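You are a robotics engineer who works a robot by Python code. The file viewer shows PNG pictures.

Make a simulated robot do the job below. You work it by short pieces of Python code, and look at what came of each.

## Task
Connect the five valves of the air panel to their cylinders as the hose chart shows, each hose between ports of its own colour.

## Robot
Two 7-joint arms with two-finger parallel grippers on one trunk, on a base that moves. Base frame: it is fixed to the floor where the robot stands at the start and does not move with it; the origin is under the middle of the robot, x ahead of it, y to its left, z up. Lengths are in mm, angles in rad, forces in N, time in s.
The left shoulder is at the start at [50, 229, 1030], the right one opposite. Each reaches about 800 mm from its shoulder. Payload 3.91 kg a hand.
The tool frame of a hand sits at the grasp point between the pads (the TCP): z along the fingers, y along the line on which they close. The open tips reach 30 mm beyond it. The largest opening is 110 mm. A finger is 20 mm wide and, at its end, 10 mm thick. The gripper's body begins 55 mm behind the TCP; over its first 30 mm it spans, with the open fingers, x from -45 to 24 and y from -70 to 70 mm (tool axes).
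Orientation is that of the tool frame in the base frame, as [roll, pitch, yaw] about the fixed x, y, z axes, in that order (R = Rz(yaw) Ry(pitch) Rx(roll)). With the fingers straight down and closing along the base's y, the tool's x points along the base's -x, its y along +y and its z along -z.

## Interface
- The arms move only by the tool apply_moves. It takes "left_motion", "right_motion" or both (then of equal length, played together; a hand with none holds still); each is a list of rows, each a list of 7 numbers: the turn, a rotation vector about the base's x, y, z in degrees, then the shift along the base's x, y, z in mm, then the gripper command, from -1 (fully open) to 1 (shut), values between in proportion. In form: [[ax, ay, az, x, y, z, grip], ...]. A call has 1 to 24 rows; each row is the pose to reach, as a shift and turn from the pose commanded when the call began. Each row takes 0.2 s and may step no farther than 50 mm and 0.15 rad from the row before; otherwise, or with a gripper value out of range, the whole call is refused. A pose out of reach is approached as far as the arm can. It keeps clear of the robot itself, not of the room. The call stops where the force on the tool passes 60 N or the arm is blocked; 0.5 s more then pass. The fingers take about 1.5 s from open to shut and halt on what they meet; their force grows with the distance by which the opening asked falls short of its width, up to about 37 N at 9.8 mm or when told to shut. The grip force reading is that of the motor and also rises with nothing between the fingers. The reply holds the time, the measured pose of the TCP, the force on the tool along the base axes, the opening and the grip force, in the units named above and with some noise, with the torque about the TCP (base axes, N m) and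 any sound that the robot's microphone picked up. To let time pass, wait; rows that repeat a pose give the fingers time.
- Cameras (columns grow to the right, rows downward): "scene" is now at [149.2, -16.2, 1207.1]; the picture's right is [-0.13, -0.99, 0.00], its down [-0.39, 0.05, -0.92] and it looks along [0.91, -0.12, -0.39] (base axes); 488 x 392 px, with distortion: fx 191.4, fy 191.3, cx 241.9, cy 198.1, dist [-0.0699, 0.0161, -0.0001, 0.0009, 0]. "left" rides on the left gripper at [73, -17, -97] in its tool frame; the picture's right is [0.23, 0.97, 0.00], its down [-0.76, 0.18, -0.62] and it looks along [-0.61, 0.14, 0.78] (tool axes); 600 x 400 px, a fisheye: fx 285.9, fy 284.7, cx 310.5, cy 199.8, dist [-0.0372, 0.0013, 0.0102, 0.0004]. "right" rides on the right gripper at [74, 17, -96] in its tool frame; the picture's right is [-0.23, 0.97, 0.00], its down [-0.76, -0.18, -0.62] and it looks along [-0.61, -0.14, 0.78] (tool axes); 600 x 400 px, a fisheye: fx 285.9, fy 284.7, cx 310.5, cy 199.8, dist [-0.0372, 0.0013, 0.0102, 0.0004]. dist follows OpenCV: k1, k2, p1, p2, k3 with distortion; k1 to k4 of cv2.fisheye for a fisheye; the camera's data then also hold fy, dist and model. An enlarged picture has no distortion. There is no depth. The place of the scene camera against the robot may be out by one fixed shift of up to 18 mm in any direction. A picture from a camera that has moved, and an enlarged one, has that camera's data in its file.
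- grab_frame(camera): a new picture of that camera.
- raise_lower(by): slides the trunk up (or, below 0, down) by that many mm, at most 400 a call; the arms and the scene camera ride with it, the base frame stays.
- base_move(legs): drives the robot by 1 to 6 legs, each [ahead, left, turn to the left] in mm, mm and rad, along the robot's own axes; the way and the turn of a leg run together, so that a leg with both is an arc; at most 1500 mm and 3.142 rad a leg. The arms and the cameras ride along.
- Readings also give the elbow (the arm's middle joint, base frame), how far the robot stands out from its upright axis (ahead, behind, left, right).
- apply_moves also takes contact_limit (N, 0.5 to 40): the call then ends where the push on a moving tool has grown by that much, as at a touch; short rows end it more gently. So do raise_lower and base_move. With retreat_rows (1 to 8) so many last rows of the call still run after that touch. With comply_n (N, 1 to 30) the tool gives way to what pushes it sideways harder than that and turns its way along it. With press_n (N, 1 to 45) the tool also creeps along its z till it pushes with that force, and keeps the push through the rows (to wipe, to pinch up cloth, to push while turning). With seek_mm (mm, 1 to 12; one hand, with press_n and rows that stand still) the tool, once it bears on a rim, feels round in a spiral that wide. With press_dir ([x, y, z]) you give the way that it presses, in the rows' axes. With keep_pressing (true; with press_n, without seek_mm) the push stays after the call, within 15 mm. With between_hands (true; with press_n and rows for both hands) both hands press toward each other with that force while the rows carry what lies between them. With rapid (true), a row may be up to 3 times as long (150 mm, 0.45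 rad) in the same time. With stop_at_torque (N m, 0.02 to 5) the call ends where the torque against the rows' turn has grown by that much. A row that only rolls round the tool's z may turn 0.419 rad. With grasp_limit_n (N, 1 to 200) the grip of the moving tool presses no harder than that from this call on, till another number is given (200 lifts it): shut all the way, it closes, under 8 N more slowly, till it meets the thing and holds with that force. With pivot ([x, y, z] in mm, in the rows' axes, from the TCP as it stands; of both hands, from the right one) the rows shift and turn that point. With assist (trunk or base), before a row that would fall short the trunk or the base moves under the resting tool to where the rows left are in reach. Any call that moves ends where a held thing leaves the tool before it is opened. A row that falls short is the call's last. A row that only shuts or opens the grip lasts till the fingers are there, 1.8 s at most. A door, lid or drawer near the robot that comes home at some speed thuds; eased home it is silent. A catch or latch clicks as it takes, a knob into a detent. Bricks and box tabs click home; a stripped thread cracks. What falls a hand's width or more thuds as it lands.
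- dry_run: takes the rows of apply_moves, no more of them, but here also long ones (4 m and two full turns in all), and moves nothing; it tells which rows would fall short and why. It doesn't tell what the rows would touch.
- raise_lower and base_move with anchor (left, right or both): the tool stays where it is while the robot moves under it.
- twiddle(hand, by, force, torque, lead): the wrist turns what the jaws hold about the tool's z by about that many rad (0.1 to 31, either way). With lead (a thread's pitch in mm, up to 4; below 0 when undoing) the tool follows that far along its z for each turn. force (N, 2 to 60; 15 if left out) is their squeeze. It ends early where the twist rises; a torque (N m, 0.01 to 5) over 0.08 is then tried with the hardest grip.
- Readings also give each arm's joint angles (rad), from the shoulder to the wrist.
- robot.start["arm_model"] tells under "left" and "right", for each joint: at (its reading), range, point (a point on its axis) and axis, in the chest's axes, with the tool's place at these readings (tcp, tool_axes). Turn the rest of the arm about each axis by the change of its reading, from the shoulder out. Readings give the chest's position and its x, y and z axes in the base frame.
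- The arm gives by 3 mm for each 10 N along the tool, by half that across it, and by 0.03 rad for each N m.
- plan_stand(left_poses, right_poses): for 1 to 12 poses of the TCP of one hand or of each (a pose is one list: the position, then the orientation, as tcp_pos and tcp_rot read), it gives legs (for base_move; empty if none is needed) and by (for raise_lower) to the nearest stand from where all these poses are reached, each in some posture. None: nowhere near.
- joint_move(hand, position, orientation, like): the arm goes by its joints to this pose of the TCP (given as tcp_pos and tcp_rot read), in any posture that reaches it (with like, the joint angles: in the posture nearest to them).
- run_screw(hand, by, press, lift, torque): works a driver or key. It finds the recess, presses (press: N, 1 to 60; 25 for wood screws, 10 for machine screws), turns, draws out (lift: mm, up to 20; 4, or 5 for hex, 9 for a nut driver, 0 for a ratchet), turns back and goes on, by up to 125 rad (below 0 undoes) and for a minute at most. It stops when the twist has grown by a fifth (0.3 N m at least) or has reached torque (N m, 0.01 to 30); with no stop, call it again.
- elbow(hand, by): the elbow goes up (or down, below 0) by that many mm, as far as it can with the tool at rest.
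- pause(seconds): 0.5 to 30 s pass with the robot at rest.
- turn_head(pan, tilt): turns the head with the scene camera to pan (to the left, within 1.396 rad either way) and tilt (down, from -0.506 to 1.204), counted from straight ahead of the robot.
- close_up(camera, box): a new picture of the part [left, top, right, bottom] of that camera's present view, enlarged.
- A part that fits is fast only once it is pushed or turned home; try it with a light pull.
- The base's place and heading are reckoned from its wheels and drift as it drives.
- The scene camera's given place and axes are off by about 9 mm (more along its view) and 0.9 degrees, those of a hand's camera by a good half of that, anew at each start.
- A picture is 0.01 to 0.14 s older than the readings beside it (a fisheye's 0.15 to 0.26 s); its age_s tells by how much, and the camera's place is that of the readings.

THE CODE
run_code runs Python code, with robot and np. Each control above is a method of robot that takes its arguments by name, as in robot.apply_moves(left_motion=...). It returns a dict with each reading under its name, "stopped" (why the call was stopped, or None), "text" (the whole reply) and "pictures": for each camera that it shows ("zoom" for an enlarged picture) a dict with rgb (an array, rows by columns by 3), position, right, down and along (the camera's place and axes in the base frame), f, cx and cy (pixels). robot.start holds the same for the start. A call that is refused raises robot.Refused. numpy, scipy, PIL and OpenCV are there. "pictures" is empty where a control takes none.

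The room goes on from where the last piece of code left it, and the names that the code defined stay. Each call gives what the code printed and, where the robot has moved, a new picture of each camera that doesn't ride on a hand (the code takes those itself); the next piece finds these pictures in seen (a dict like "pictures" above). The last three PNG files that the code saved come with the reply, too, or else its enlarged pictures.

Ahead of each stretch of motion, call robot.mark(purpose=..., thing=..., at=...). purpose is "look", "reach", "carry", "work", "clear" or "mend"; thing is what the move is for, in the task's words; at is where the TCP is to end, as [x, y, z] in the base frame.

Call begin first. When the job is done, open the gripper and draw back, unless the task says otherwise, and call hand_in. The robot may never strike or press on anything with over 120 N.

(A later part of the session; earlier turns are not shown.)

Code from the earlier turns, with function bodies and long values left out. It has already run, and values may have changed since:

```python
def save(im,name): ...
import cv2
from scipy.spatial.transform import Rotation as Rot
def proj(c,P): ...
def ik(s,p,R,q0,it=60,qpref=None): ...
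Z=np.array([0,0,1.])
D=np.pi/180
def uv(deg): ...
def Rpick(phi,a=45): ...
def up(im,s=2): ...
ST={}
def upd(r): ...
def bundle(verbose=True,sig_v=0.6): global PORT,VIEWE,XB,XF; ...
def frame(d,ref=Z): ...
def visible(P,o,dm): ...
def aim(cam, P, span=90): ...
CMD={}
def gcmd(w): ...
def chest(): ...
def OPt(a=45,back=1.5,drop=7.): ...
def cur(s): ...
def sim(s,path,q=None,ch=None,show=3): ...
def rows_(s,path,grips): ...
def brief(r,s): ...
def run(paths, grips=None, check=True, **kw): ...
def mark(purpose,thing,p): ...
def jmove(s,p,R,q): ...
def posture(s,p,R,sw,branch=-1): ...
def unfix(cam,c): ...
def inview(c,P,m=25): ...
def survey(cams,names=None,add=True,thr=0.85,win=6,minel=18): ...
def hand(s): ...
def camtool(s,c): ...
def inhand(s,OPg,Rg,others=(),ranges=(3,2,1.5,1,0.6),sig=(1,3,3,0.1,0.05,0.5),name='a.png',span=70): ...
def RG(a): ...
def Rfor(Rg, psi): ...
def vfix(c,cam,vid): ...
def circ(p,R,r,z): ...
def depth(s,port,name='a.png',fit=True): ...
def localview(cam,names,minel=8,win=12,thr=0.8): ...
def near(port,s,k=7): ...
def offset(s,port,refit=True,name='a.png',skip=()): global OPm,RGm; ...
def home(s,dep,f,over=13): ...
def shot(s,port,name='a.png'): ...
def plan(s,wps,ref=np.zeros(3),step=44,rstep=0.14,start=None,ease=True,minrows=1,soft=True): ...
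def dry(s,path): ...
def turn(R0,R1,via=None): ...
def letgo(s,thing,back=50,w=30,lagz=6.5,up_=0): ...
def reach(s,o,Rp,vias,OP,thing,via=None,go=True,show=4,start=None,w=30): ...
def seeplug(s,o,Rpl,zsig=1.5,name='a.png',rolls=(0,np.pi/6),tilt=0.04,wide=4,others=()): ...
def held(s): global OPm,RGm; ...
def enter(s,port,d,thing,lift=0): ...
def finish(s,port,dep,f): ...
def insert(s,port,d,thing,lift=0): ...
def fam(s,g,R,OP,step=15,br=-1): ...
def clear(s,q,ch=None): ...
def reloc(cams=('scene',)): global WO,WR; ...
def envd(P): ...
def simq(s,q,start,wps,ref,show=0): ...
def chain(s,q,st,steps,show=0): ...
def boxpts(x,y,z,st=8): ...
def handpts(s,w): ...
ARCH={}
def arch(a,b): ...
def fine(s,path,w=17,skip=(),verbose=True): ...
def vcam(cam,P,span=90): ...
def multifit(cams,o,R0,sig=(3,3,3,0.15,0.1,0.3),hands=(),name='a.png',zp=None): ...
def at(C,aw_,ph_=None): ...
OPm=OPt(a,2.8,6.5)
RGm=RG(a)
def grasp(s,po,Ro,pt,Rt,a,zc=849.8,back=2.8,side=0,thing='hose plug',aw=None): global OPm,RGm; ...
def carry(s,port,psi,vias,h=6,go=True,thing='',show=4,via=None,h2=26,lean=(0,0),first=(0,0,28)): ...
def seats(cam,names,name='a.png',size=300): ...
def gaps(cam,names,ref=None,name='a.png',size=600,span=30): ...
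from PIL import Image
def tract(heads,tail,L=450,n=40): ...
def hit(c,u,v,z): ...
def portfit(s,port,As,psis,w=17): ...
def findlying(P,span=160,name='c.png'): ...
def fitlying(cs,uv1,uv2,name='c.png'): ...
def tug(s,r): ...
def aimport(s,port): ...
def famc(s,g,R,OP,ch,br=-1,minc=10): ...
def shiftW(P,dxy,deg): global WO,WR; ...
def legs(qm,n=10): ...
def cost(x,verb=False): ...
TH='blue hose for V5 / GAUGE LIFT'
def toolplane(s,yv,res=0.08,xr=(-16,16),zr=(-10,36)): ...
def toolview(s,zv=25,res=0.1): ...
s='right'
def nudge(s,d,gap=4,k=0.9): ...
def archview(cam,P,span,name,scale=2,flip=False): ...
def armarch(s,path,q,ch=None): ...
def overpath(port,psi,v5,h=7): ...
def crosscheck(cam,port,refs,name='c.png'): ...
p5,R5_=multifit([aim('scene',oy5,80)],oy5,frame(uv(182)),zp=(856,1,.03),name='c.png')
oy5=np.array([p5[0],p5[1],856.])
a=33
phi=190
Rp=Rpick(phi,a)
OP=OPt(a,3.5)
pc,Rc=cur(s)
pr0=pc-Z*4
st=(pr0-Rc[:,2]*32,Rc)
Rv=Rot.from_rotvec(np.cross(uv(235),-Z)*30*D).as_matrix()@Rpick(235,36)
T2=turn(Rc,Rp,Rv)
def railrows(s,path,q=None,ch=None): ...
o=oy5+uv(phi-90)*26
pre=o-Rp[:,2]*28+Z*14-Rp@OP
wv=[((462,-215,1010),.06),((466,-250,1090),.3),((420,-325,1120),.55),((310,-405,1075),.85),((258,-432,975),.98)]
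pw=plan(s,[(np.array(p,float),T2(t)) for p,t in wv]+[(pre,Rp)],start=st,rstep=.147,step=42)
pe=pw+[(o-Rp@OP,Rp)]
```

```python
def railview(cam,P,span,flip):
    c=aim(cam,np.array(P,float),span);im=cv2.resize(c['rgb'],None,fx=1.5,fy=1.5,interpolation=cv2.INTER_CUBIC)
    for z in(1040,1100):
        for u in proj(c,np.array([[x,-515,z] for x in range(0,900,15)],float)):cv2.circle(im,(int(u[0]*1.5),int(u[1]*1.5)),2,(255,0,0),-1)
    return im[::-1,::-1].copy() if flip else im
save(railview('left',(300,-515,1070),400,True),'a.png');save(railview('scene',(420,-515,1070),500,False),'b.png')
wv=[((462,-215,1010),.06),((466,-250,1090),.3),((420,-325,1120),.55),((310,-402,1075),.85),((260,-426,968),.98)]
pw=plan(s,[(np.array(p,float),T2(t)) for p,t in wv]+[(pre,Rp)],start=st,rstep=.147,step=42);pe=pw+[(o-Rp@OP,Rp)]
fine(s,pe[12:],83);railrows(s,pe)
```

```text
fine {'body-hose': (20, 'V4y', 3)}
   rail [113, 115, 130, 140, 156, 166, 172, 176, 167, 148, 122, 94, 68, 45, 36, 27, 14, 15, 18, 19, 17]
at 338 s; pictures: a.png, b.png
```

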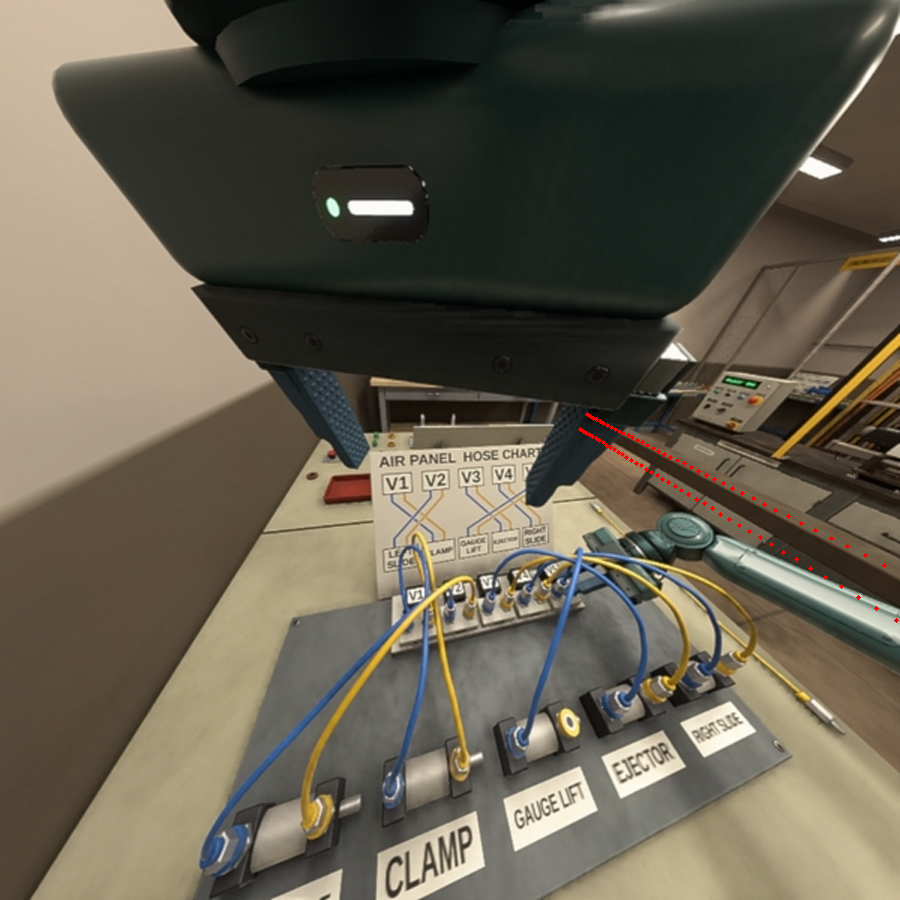

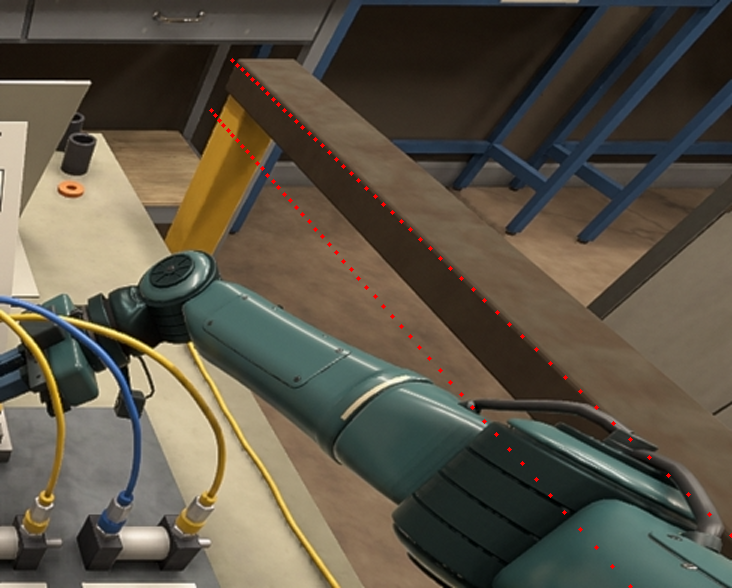

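```python
r=letgo(s,TH,back=32,lagz=4,w=26)
gaps(s,['V5b'],ref=['V5y'],name='b.png')
TH='yellow hose for V5 / GAUGE LIFT'
pc,Rc=cur(s);T2=turn(Rc,Rp,Rv)
pw=plan(s,[(np.array(p,float),T2(t)) for p,t in wv]+[(pre,Rp)],rstep=.147,step=42);pe=pw+[(o-Rp@OP,Rp)];railrows(s,pe);dry(s,pe)
mark('reach',TH,pre);r=run({s:pw},{s:[gcmd(26)]*7+[gcmd(84)]})
po,Ro,pt,Rt=seeplug(s,oy5,frame(uv(182)),zsig=2)
save(robot.grab_frame(camera='right')['pictures']['right']['rgb'],'c.png')
```

```text
right t 339.7 tcp [ 429.4 -176.5  977.6] F [0.4 0.  0.4] w 25.7 gf 0.0 q [ 1.1   0.52 -1.17  0.76  2.12 -1.22 -1.55] el [ 121. -362. 1161.] ch [-179.1    6.7 1277.3] stop None
  >> right joints allow a turn about the tool's z of: [4.712, -1.396]
   err [-2.1 -0.7  2.4] [-0.12 -0.26  0.2 ]
right 1 mean off [-1.07  3.21  0.  ]
  view ['V5y'] [ 1.62 -0.7  -1.09] [-0.03 -0.01 -0.03] res 0.1
   rail [114, 115, 132, 142, 157, 166, 172, 176, 167, 148, 122, 94, 68, 45, 36, 27, 14, 15, 18, 19, 17]
DRY every row is in reach
right t 344.2 tcp [ 245.  -453.2  919.4] F [0.2 0.3 0.2] w 84.4 gf 0.1 q [ 1.31  0.85 -1.83  0.96  1.66 -1.67 -0.07] el [  78. -443. 1215.] ch [-178.2    7.2 1276.9] stop None
  >> right joints allow a turn about the tool's z of: [2.967, -2.793]
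   err [-1.9  2.   2.3] [0.45 0.08 0.26]
  cost 0.0466 [113] [ 208.02 -487.69  857.38] phi -177.5 dz -0.018 roll -1
at 344 s; pictures: scene, b.png, a.png, c.png
```

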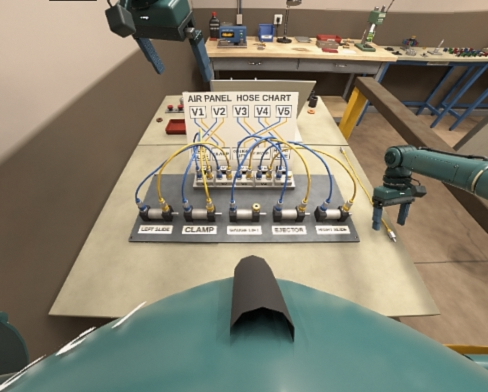

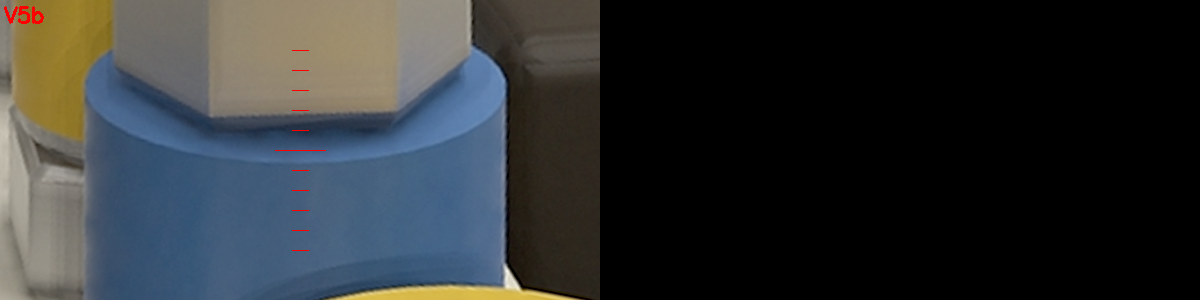

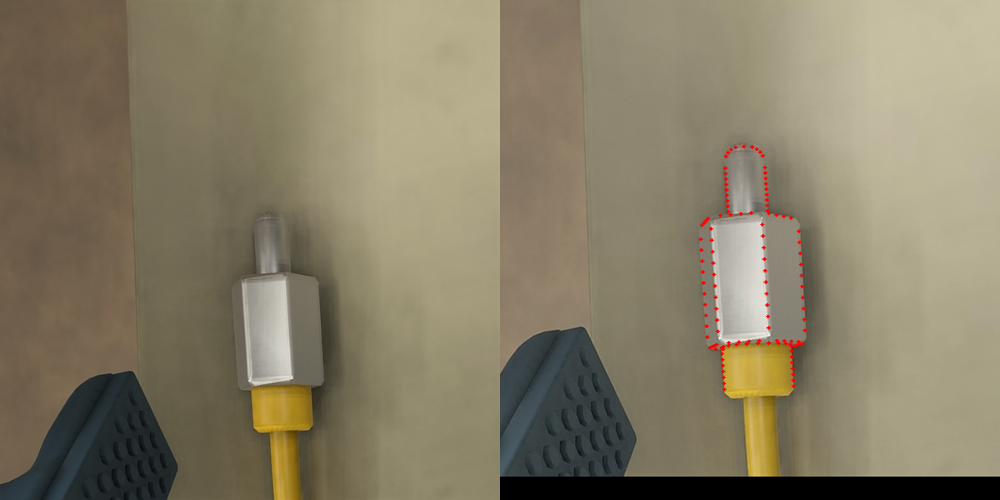

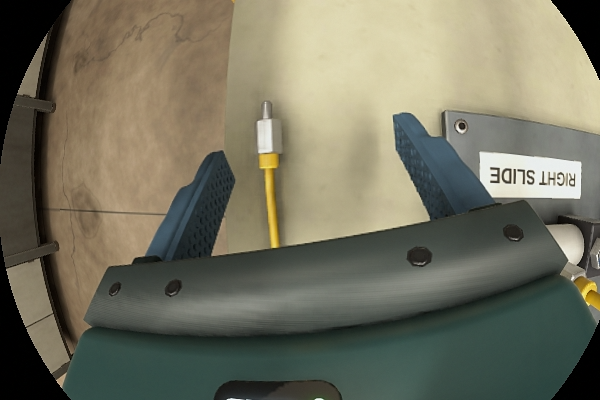

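```python
r=grasp(s,po,frame(uv(188.5)),pt,Rt,33,back=4.6,side=-27,zc=850.3,thing=TH)
```

```text
shift [-13.69  -3.43 -40.45] turn [-0.38 -0.13 -1.87]
right t 345.5 tcp [ 233.2 -457.8  880.7] F [ 1.2 -0.   2.1] w 84.3 gf 0.0 q [ 1.22  0.83 -1.82  0.9   1.66 -1.59 -0.07] el [  79. -440. 1194.] ch [-178.5    7.6 1277. ] stop None
  >> right joints allow a turn about the tool's z of: [2.967, -2.793]
   err [-0.   0.8  4.1] [0.19 0.28 0.14]
right t 347.3 tcp [ 233.4 -457.9  880.7] F [0.7 1.3 2.8] w 16.9 gf 36.8 q [ 1.22  0.84 -1.82  0.92  1.65 -1.59 -0.06] el [  79. -441. 1198.] ch [-178.3    7.5 1276.9] stop None
  >> right joints allow a turn about the tool's z of: [2.967, -2.793]
   err [0.2 0.7 4. ] [-0.07 -0.28  0.24]
  held [ 8.71 -0.   33.9 ] [0.84 0.01 0.54] cost 0.039 axis over corner 6.9
at 347 s; pictures: scene, a.png
```

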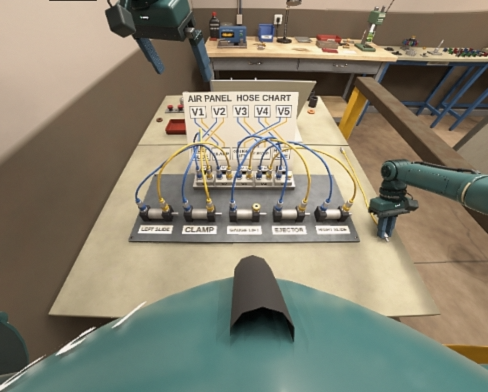

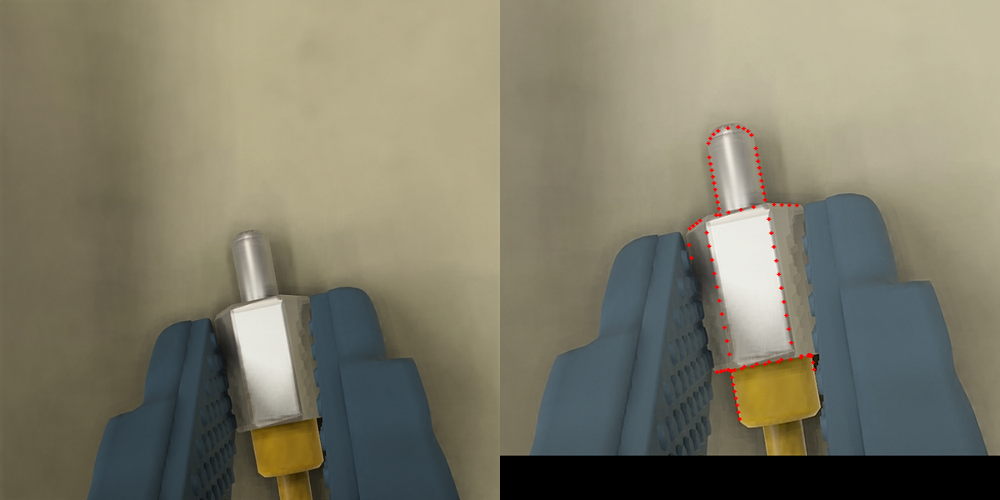

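```python
CMD[s]=None;pc,Rc=cur(s);o1=pc+Rc@OPm
pa=plan(s,[(o1+[-12,8,26],Rc),(np.array([140,-412,938.]),Rc)],OPm,rstep=.147);q1=sim(s,pa,show=3);railrows(s,pa);fine(s,pa,17)
vs=[((145,-290,985),.15),((155,-170,995),.45),((205,-90,995),.78),((275,-52,1000),.97)]
psi=18;Ri=Rfor(RGm,psi);T_=turn(Rc,Ri)
pb=plan(s,[(np.array(p,float),T_(t)) for p,t in vs],OPm,start=pa[-1],rstep=.147);q2=sim(s,pb,q=q1,show=3)
hov=PORT['GLy']+Z*20
pcc=plan(s,[(hov+Z*26,Ri),(hov,Ri)],OPm,start=pb[-1],rstep=.147);q3=sim(s,pcc+[(pcc[-1][0]-Z*25,Ri)],q=q2,show=9);fine(s,[pb[-1]]+pcc+[(pcc[-1][0]-Z*20,Ri)],17,skip=('GLy',))
for B in(220,250):
    tr=tract([(204,-460,856),(140-B,-412,940)]+[np.array(p)-[B,0,0] for p,t in vs[:2]],(688,-465),L=440)
    tr2=tract([np.array(p)-[B,0,0] for p,t in vs[1:]]+[vs[-1][0],(292,-39,960)],tr[-1],L=360)
    print(B,np.vstack([tr,tr2])[::16].round().astype(int).tolist())
```

```text
2 [ 184. -422.  950.] [ 1.36  1.1  -1.82  1.45  1.64 -1.69  0.22] [  26. -488. 1239.] 0.0
5 [ 165. -408.  962.] [ 1.38  1.15 -1.81  1.58  1.64 -1.7   0.3 ] [  13. -496. 1245.] 0.0
rows 6 clear {'table': 77, 'rail': 19, 'wall': 841, 'chart': 208, 'panel': 37, 'self': 135} err 0.0
   rail [20, 19, 29, 40, 42, 42]
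   fine {}
2 [ 164. -310. 1009.] [ 1.46  1.14 -1.73  1.92  1.66 -1.64  0.62] [  18. -495. 1257.] 0.0
5 [ 160. -197. 1028.] [ 1.47  1.04 -1.69  2.27  1.41 -1.42  1.04] [  46. -478. 1258.] 0.0
8 [ 171. -124. 1029.] [ 1.41  0.87 -1.73  2.44  0.86 -1.35  1.41] [  82. -447. 1239.] 0.0
11 [ 228.  -70. 1027.] [ 1.29  0.71 -1.81  2.34  0.26 -1.33  1.56] [ 108. -410. 1204.] 0.0
14 [ 254.  -59. 1027.] [ 1.27  0.68 -1.81  2.26  0.14 -1.28  1.58] [ 112. -401. 1197.] 0.0
rows 15 clear {'table': 150, 'rail': 62, 'wall': 569, 'chart': 303, 'panel': 94, 'self': 58} err 0.1
5 [271. -47. 945.] [ 1.11  0.59 -1.89  2.02 -0.12 -1.16  1.69] [ 109. -378. 1151.] 0.0
rows 6 clear {'table': 62, 'rail': 79, 'wall': 558, 'chart': 300, 'panel': 52, 'self': 90} err 0.0
   fine {}
220 [[644, -465], [526, -461], [404, -453], [347, -448], [334, -446], [318, -440], [302, -433], [282, -422], [202, -364], [197, -359], [190, -351], [190, -351], [190, -351], [190, -351], [190, -351], [190, -351], [190, -351], [190, -351]]
250 [[644, -465], [513, -461], [380, -452], [317, -447], [305, -445], [288, -439], [272, -432], [253, -421], [173, -363], [168, -358], [161, -351], [161, -351], [161, -351], [161, -351], [161, -351], [161, -351], [161, -351], [161, -351]]
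at 347 s; pictures: none, as the robot has not moved
```

```python
X0=chest()[0];B=255
mark('carry',TH,pa[-1][0]-[B,0,0])
r=run({s:pa})
r=upd(robot.base_move(legs=[[-B,0,0]]));CMD.clear();brief(r,s)
c=aim('scene',np.array([250,-380,856.]),600);save(c['rgb'],'c.png')
Bd=np.array([X0-chest()[0],0,0]);print(Bd)
vs=[((140,-290,985),.15),((150,-160,995),.45),((200,-75,995),.78),((265,-40,1000),.97)]
pc,Rc=cur(s);T_=turn(Rc,Ri)
pb=plan(s,[(np.array(p,float)-Bd,T_(t)) for p,t in vs],OPm,rstep=.147);q2=sim(s,pb,show=0)
mark('carry',TH,pb[-1][0]+Bd)
r=run({s:pb})
c=aim('scene',np.array([150,-250,856.]),700);save(up(c['rgb'],2),'b.png')
r=upd(robot.base_move(legs=[[float(Bd[0]),0,0]]));CMD.clear();brief(r,s)
out=survey(['scene','left','right'],add=False,win=12)
for c in out:print(c,[(n,(q-PORT[n]).round(1)) for n,q,_ in out[c]])
```

```text
right t 348.7 tcp [ 165.1 -408.7  958.4] F [-0.4 -0.2 -0.2] w 16.9 gf 37.1 q [ 1.37  1.14 -1.81  1.58  1.64 -1.7   0.3 ] el [  15. -495. 1245.] ch [-178.4    7.4 1280.5] stop None
  >> right joints allow a turn about the tool's z of: [2.618, -3.142]
   err [-0.2 -0.6 -3.4] [-0.02  0.11 -0.  ]
right t 350.9 tcp [ -90.4 -407.8  958.8] F [ 0.1  0.3 -0.6] w 16.9 gf 36.8 q [ 1.36  1.13 -1.81  1.57  1.64 -1.7   0.29] el [-241. -496. 1244.] ch [-434.1    7.  1279.5] stop None
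[255.86   0.     0.  ]
rows 15 clear {'table': 153, 'rail': 62, 'wall': 557, 'chart': 532, 'panel': 285, 'self': 52} err 0.1
right t 354.2 tcp [ -13.   -45.3 1026.3] F [-0.5 -1.2  0.2] w 16.9 gf 37.1 q [ 1.25  0.62 -1.82  2.26  0.13 -1.35  1.6 ] el [-137. -388. 1197.] ch [-433.7    7.3 1280.5] stop None
  >> right joints allow a turn about the tool's z of: [2.793, -5.411]
   err [-0.8  1.6 -0.6] [-0.29  0.14 -0.05]
right t 355.9 tcp [ 244.9  -44.9 1025.5] F [ 0.   0.3 -0.8] w 16.9 gf 37.1 q [ 1.25  0.62 -1.82  2.27  0.13 -1.35  1.6 ] el [ 124. -385. 1193.] ch [-172.6    6.5 1280.5] stop None
left 1 mean off [-0.4  -0.33  0.  ]
right 2 mean off [-1.13 -1.41  0.  ]
scene []
left [('GLy', array([-0.4, -0.3,  0. ]))]
right [('V5y', array([-1.6, -1.3,  0. ])), ('GLy', array([-0.7, -1.5,  0. ]))]
at 357 s; pictures: scene, c.png, b.png, ports.png
```

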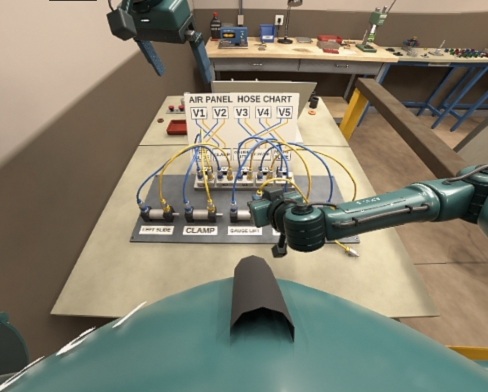

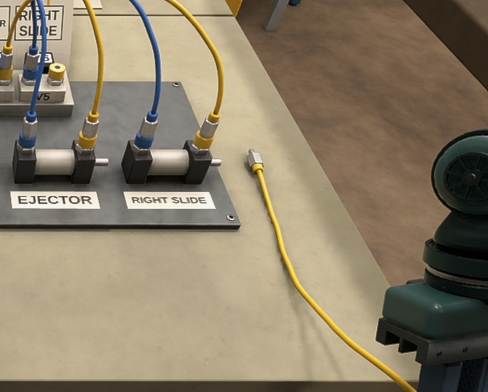

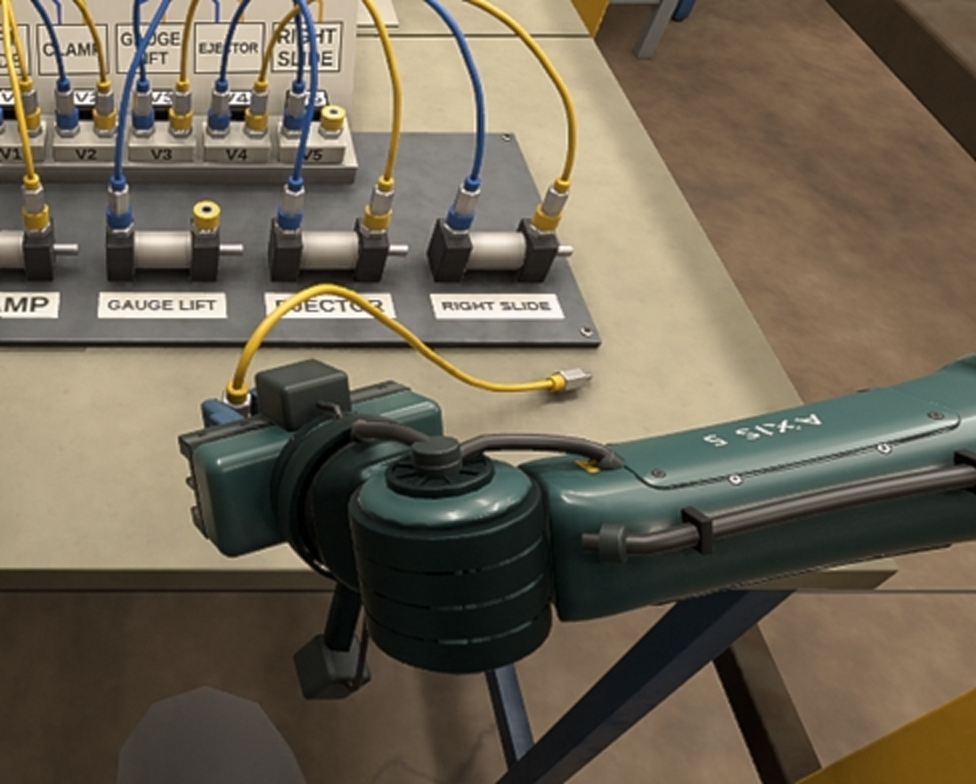

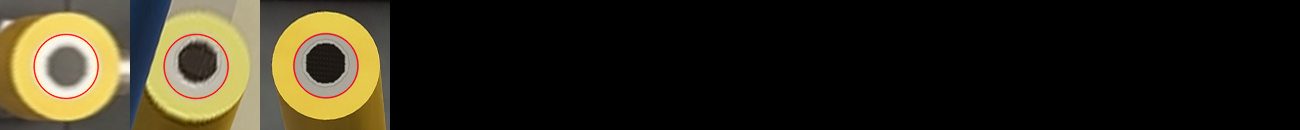

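```python
shiftW(PORT['GLy'],[-0.7,-1.2],0)
hov=PORT['GLy']+Z*(13+7)
pcc=plan(s,[(hov+[-3,0,30],Ri),(hov+Z*12,Ri),(hov,Ri)],OPm,rstep=.147,step=30);sim(s,pcc,show=0);fine(s,pcc+[(pcc[-1][0]-Z*20,Ri)],17,skip=('GLy',))
mark('carry',TH,pcc[-1][0]);r=run({s:pcc})
d=aimport(s,'GLy')
```

```text
rows 5 clear {'table': 87, 'rail': 81, 'wall': 556, 'chart': 311, 'panel': 72, 'self': 79} err 0.0
   fine {}
right t 357.9 tcp [269.4 -47.6 971. ] F [-0.9  0.  -0.5] w 16.9 gf 37.3 q [ 1.14  0.61 -1.87  2.08 -0.08 -1.21  1.66] el [ 114. -382. 1166.] ch [-176.2    8.3 1282. ] stop None
  >> right joints allow a turn about the tool's z of: [2.793, -5.411]
   err [-1.9 -1.   0.6] [-0.1  -0.34 -0.24]
right 1 mean off [-6.69 -1.35  0.  ]
  view ['GLy'] [0.31 0.01 2.04] [ 0.01 -0.03 -0.  ] res 0.1
(waited)
right 1 mean off [-1.72  0.34  0.  ]
  view ['GLy'] [ 0.25 -0.6   0.43] [-0.   -0.01 -0.02] res 0.1
  in hand [ 9.45  0.05 32.89] [0.85 0.   0.52] cost 0.035
  tip - port [-1.63 -1.05  8.86] dir [-0.02 -0.01 -1.  ]
at 358 s; pictures: scene, ports.png, a.png
```

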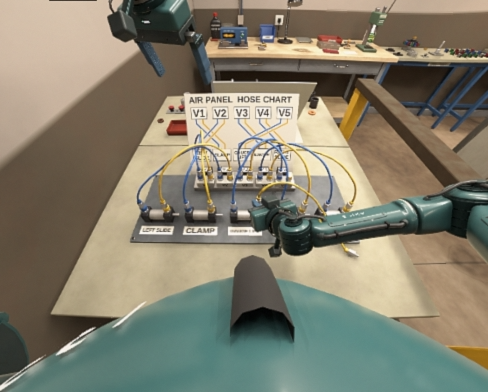

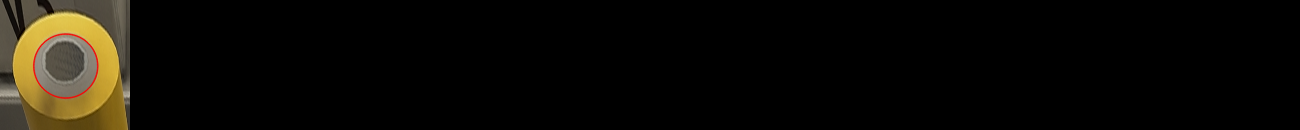

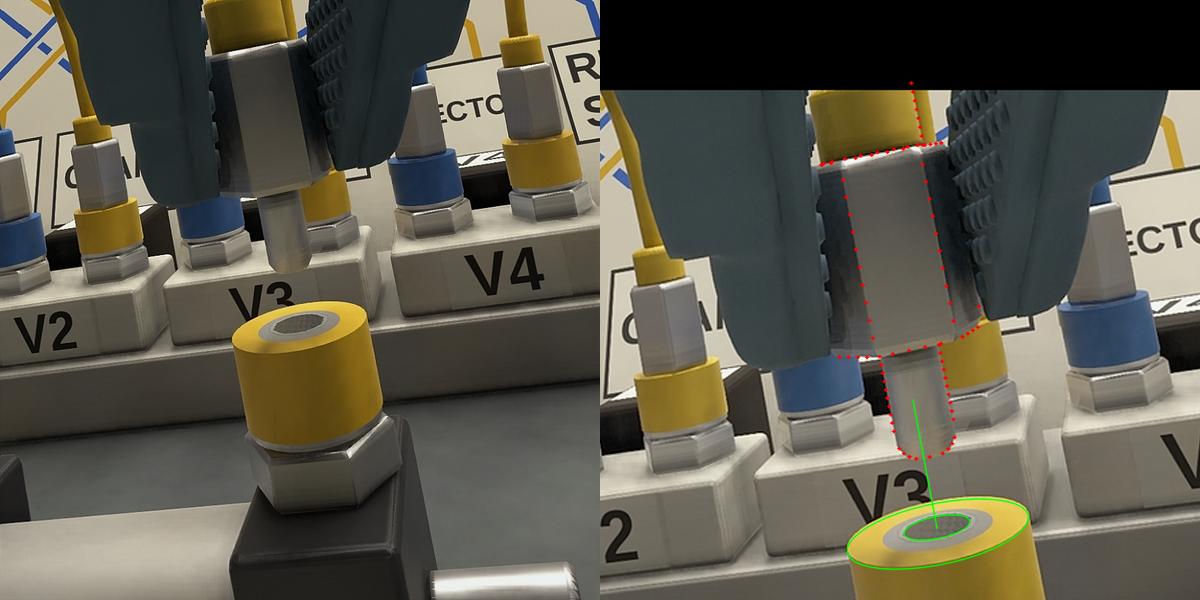

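```python
d=insert(s,'GLy',np.array([-0.7,-0.6,8.6]),TH)
cs=findlying((160,-330,856))
```

```text
right t 359.8 tcp [271.8 -46.3 959.8] F [ 1.5 -1.4  2.8] w 16.9 gf 37.2 q [ 1.11  0.59 -1.88  2.04 -0.11 -1.19  1.67] el [ 116. -379. 1160.] ch [-176.2    8.3 1282. ] stop None
  >> right joints allow a turn about the tool's z of: [2.793, -5.411]
   err [-0.1 -0.3  3.5] [-0.14 -0.54 -0.21]
entered 1.8 F [ 1.5 -1.4  2.8]
  in hand [ 9.96  0.12 32.29] [0.87 0.01 0.5 ] cost 0.056
  tip - port [-0.25 -0.54 -2.  ] dir [-0.04 -0.01 -1.  ]
right t 361.5 tcp [271.2 -45.7 949.8] F [-2.  -8.2 28.6] w 16.9 gf 36.9 q [ 1.09  0.58 -1.9   2.01 -0.18 -1.18  1.71] el [ 111. -375. 1148.] ch [-178.6    6.5 1280.1] stop None
  >> right joints allow a turn about the tool's z of: [2.618, -5.411]
  >> heard: snap
   err [-0.8  0.4 17.1] [ 0.42 -2.22 -0.45]
right t 362.2 tcp [271.7 -45.8 948.9] F [ 5.5  0.6 -5.8] w 16.9 gf 36.9 q [ 1.1   0.59 -1.89  2.03 -0.13 -1.18  1.68] el [ 113. -376. 1150.] ch [-173.1    7.7 1280.2] stop None
  >> right joints allow a turn about the tool's z of: [2.618, -5.411]
   err [-0.3  0.3 -2.9] [-0.04 -0.33  0.03]
SEATED GLy
at 362 s; pictures: scene, a.png, c.png
```

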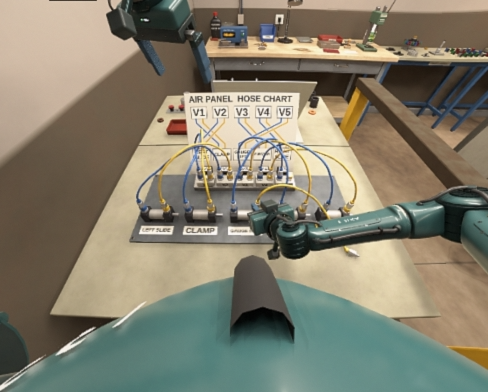

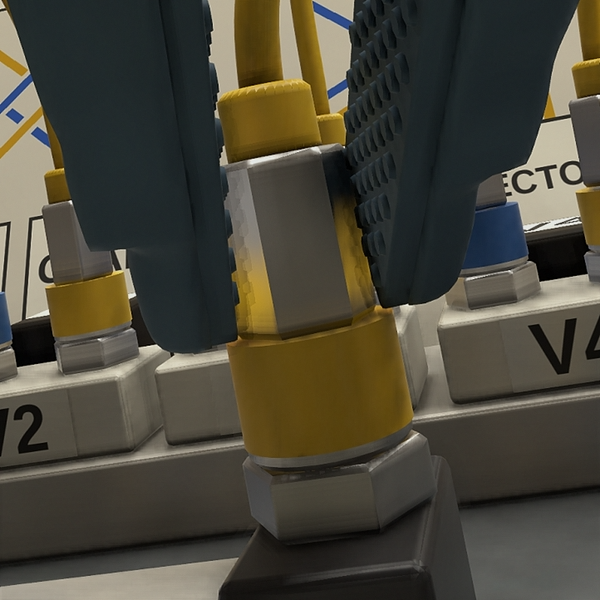

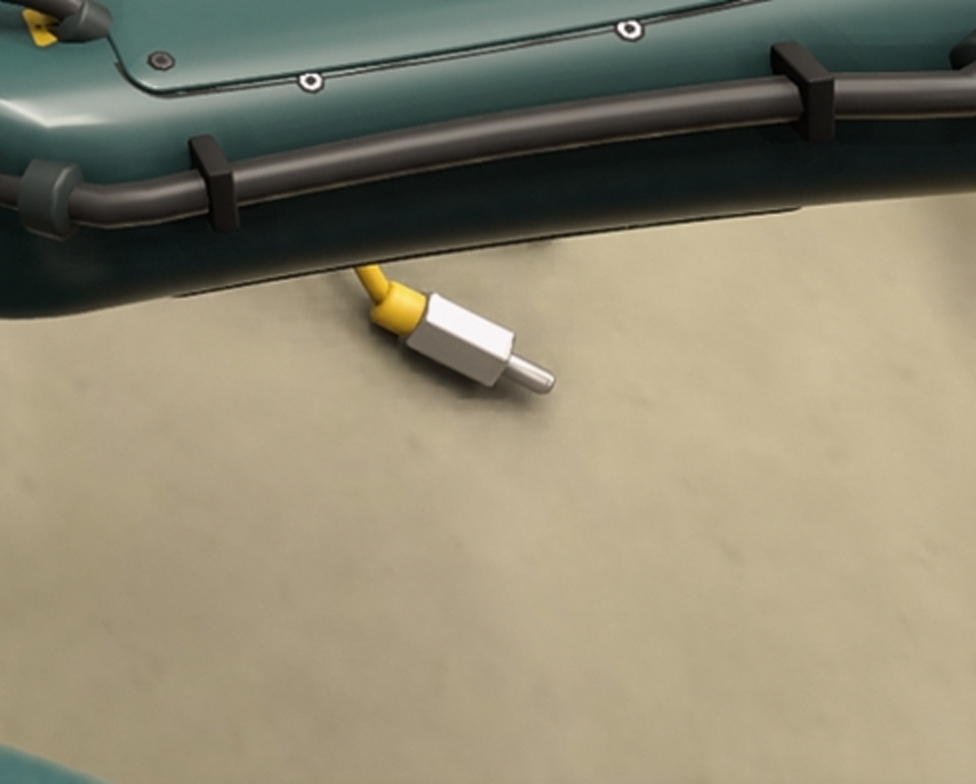

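```python
o,phi=fitlying(cs,(503,360),(392,305))
for a in(26,30,34,38):
    Rp=Rpick(phi,a);OP=OPt(a,3.5);print(a);fine(s,[(o-Rp[:,2]*28+Z*14-Rp@OP,Rp),(o-Rp@OP,Rp)],30)
portfit(s,'V5y',(30,34,38),(78,84,90))
c=aim('left',np.array([230,-220,920.]),330);Image.fromarray(c['rgb'][::-1,::-1]).resize((900,900),Image.LANCZOS).save('a.png')
```

```text
cost 0.0557 [121] [ 164.46 -338.49  855.83] phi -123.4 dz -0.014
26
   fine {'body-port': (20, 'RSy', 0), 'body-block': (24, '', 1)}
30
   fine {'body-port': (20, 'RSy', 0), 'body-block': (20, '', 1), 'body-hose': (21, 'V4b', 1)}
34
   fine {'body-port': (17, 'RSb', 1), 'body-block': (16, '', 1), 'body-hose': (13, 'V4b', 1)}
38
   fine {'body-port': (11, 'RSb', 1), 'body-block': (11, '', 1), 'body-hose': (5, 'V4b', 0)}
30 78 {'fing-block': (13, ''), 'body-hose': (9, 'V4y')}
30 84 {'fing-block': (13, '')}
30 90 {'fing-block': (12, '')}
34 78 {'fing-block': (13, ''), 'body-hose': (5, 'V4y')}
34 84 {'fing-block': (13, '')}
34 90 {'fing-block': (12, '')}
38 78 {'fing-block': (13, ''), 'body-hose': (0, 'V4y')}
38 84 {'fing-block': (13, ''), 'body-hose': (13, 'V4y')}
38 90 {'fing-block': (12, '')}
at 362 s; pictures: c.png, a.png
```

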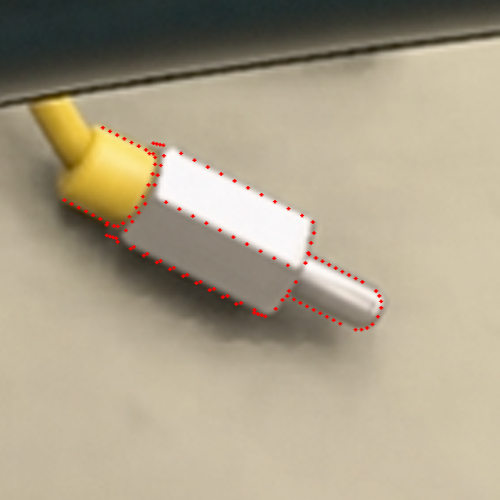

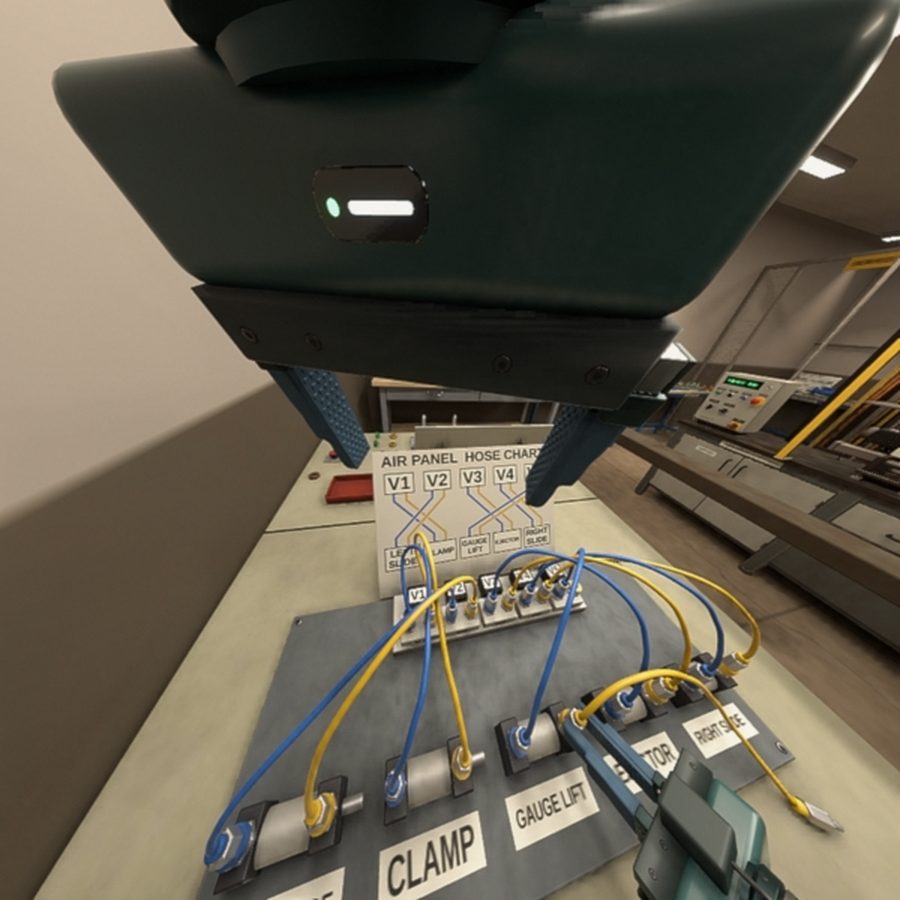

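```python
a=33;Rp=Rpick(phi,a);OP=OPt(a,3.5)
r=letgo(s,TH,back=40,lagz=3,w=28)
gaps(s,['GLy','GLb','EJb'],ref=['V5y'],name='b.png')
vv=[((220,-62,1000),.12),((176,-120,1020),.45),((172,-245,968),.88)]
pc,Rc=cur(s);T_=turn(Rc,Rp);path=plan(s,[(np.array(p,float),T_(t)) for p,t in vv]+[(o-Rp[:,2]*28+Z*14,Rp)],OP,rstep=.147);pe=path+[(o-Rp@OP,Rp)];fo=fine(s,pe,30);railrows(s,pe);sim(s,pe,show=4);armarch(s,pe,np.array(ST[s+'_joint angles']))
```

```text
right t 363.8 tcp [239.1 -53.7 972.6] F [-0.1 -0.  -0.7] w 27.8 gf 0.1 q [ 1.12  0.64 -1.9   2.18 -0.13 -1.28  1.67] el [ 105. -395. 1158.] ch [-175.8    7.3 1279.9] stop None
  >> right joints allow a turn about the tool's z of: [2.618, -5.411]
   err [-0.9  2.7  2. ] [-0.02 -0.2   0.01]
   fine {'body-port': (19, 'RSb', 16), 'body-block': (17, '', 16), 'body-hose': (14, 'V4b', 16)}
   rail [71, 83, 96, 109, 120, 129, 134, 135, 134, 131, 127, 116, 105, 99, 97, 97, 83]
3 [ 182.  -86. 1049.] [ 1.44  0.73 -1.77  2.45  0.71 -1.4   1.31] [ 115. -415. 1245.] 0.0
7 [ 178. -151. 1046.] [ 1.6   0.79 -1.78  2.25  1.35 -1.48  0.74] [ 106. -428. 1283.] 0.0
11 [ 186. -253.  972.] [ 1.52  0.78 -1.97  1.91  1.45 -1.64  0.23] [ 107. -427. 1261.] 0.0
15 [ 188. -302.  917.] [ 1.43  0.78 -2.06  1.74  1.38 -1.59  0.06] [ 104. -426. 1238.] 0.0
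16 [ 180. -315.  880.] [ 1.36  0.77 -2.09  1.69  1.33 -1.51  0.05] [ 101. -426. 1221.] 0.0
rows 17 clear {'table': 56, 'rail': 71, 'wall': 570, 'chart': 260, 'panel': 6, 'self': 45} err 0.1
   arm-arch []
at 364 s; pictures: scene, b.png
```

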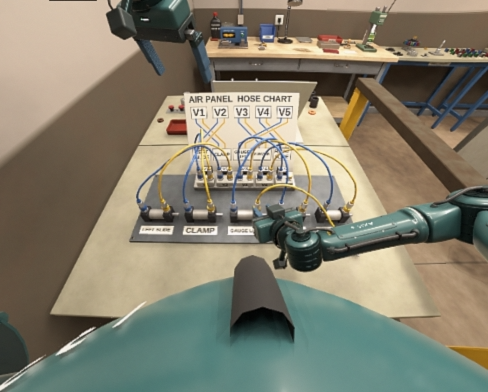

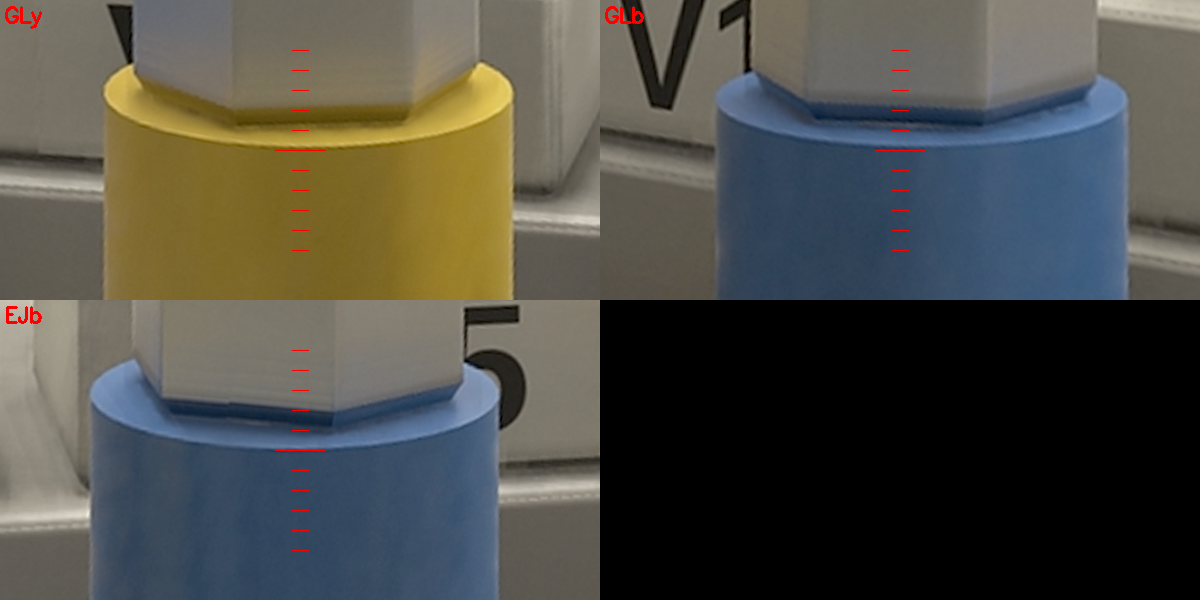

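```python
r=reach(s,o,Rp,vv,OP,TH,show=0)
po,Ro,pt,Rt=seeplug(s,o,frame(uv(phi)),zsig=2)
```

```text
rows 16 clear {'table': 94, 'rail': 71, 'wall': 570, 'chart': 269, 'panel': 30, 'self': 45} err 0.1
DRY every row is in reach
right t 367.4 tcp [ 185.6 -301.3  919.2] F [-0.4 -0.  -0.1] w 29.6 gf 0.1 q [ 1.41  0.79 -2.04  1.75  1.37 -1.6   0.06] el [ 100. -430. 1238.] ch [-175.1    6.8 1280.3] stop None
  >> right joints allow a turn about the tool's z of: [2.967, -2.967]
   err [-2.8  0.9  2.1] [ 0.43  0.04 -0.16]
  cost 0.0522 [120] [ 162.74 -338.49  857.92] phi -123.0 dz 0.002 roll -2
at 367 s; pictures: scene, a.png
```

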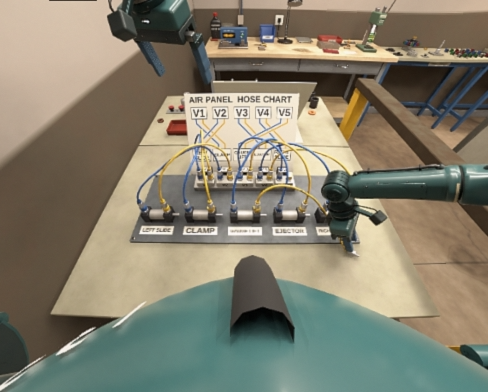

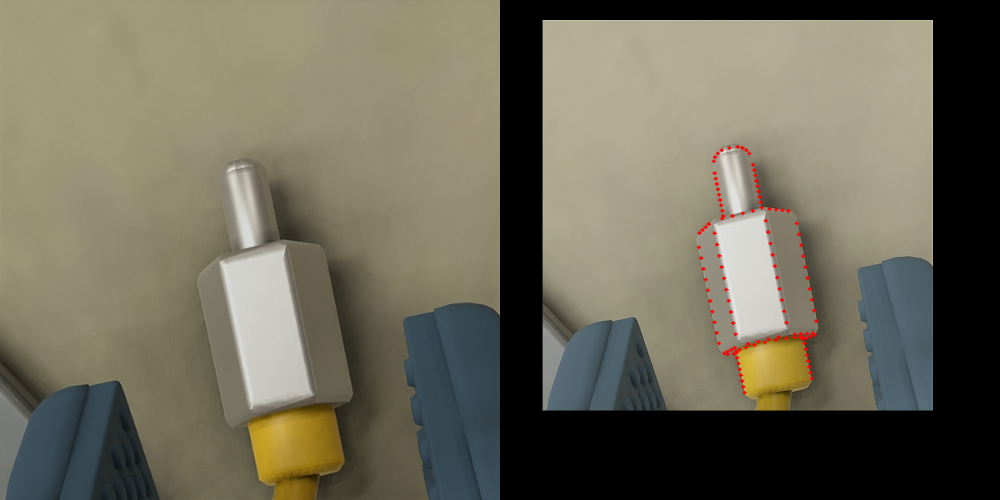

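```python
r=grasp(s,po,Ro,pt,Rt,33,back=3.8,zc=850.3,thing=TH)
assert 16<ST[s+'_gripper_width']<18
CMD[s]=None
v5=[((185,-300,1030),.25),((262,-255,1115),.42),((385,-228,1125),.55),((466,-228,1080),.7),((463,-215,997),.93),((442,-176,966),1)]
p3=overpath('V5y',82,v5,h=8)
G0=PORT['GLy']+Z*32
print([int(np.linalg.norm(p+R@(OPm-RGm[:,2]*33)-G0)) for p,R in p3])
```

```text
shift [ -7.2  -13.58 -39.18] turn [-0.43  0.02  0.64]
right t 368.8 tcp [ 182.3 -314.7  881.4] F [-0.7  1.2  4.2] w 29.6 gf 0.0 q [ 1.33  0.78 -2.06  1.68  1.3  -1.53  0.03] el [  99. -426. 1216.] ch [-176.7    9.1 1282.5] stop None
  >> right joints allow a turn about the tool's z of: [2.967, -2.967]
   err [1.1 1.1 3.5] [0.39 0.03 0.21]
right t 369.5 tcp [ 181.9 -316.5  880.3] F [0.9 0.1 0.4] w 17.1 gf 37.6 q [ 1.34  0.78 -2.06  1.69  1.3  -1.53  0.03] el [  97. -426. 1219.] ch [-176.3    8.7 1282.4] stop None
  >> right joints allow a turn about the tool's z of: [2.967, -2.967]
   err [ 0.7 -0.7  1.3] [0.39 0.03 0.21]
  held [11.78  0.02 35.45] [0.84 0.   0.55] cost 0.052 axis over corner 7.3
2 [ 186. -304.  979.] [ 1.54  0.95 -1.97  1.94  1.39 -1.62 -0.03] [  69. -462. 1269.] 0.0
5 [ 204. -272. 1087.] [ 1.74  1.01 -1.81  2.04  1.59 -1.7  -0.12] [  53. -473. 1308.] 0.0
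8 [ 285. -236. 1152.] [ 1.8   0.86 -1.69  1.75  1.71 -1.67 -0.32] [  86. -442. 1330.] 0.0
11 [ 398. -221. 1161.] [ 1.73  0.64 -1.62  1.21  1.76 -1.57 -0.67] [ 132. -389. 1322.] 0.0
14 [ 465. -233. 1102.] [ 1.51  0.53 -1.47  0.74  1.93 -1.4  -1.15] [ 150. -361. 1269.] 0.1
17 [ 457. -228. 1020.] [ 1.24  0.51 -1.26  0.54  2.21 -1.34 -1.6 ] [ 140. -356. 1197.] 0.2
20 [ 434. -189.  976.] [ 1.09  0.53 -1.21  0.68  2.27 -1.22 -1.65] [ 122. -361. 1161.] 0.0
22 [ 434. -189.  950.] [ 1.07  0.47 -1.2   0.55  2.28 -1.24 -1.74] [ 127. -343. 1152.] 0.1
rows 23 clear {'table': 67, 'rail': 86, 'wall': 728, 'chart': 77, 'panel': 20, 'self': 91} err 0.2
   fine {'fing-port': (18, 'V5b', 22), 'fing-block': (15, '', 22), 'body-port': (18, 'RSy', 0), 'body-hose': (6, 'V4y', 18)}
   arm-arch []
DRY every row is in reach
[303, 290, 278, 270, 264, 261, 259, 258, 254, 253, 259, 273, 284, 290, 282, 271, 260, 243, 209, 195, 192, 192]
at 370 s; pictures: scene, a.png
```

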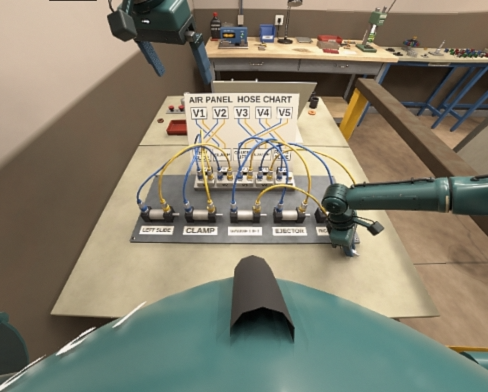

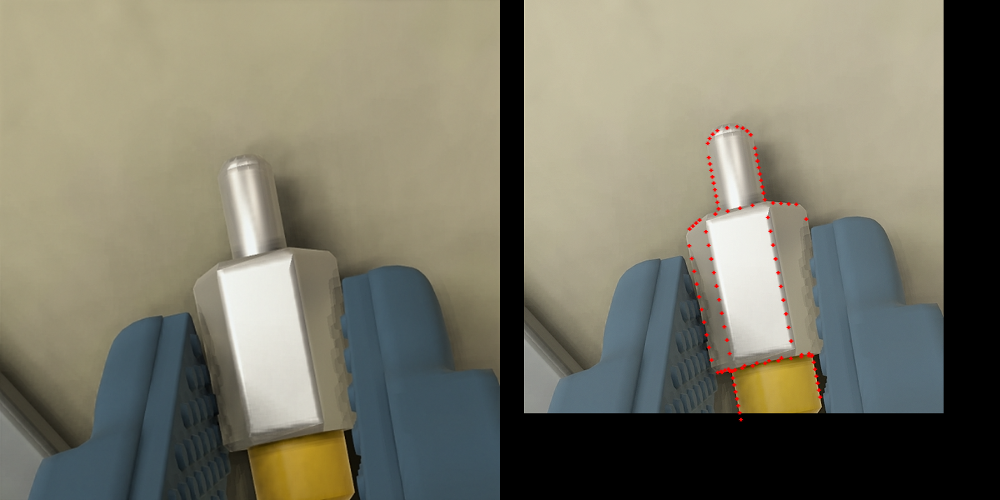

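```python
mark('carry',TH,p3[-1][0]);r=run({s:p3})
c=aim('scene',np.array([370,-130,1030.]),460);save(up(c['rgb'],2),'b.png')
d=aimport(s,'V5y')
crosscheck('scene','V5y',['V5y'])
```

```text
right t 374.1 tcp [ 432.7 -189.3  976.3] F [ 0.3 -0.5  0.5] w 17.1 gf 36.4 q [ 1.08  0.55 -1.19  0.72  2.25 -1.22 -1.63] el [ 119. -366. 1157.] ch [-176.3    7.  1280.8] stop None
  >> right joints allow a turn about the tool's z of: [4.712, -1.396]
   err [-1.  -0.4  1.4] [-0.03  0.15 -0.1 ]
  in hand [12.67  0.17 34.07] [0.85 0.   0.53] cost 0.035
  tip - port [-1.36 -1.64  9.84] dir [-0.01 -0.02 -1.  ]
at 374 s; pictures: scene, b.png, a.png, c.png
```

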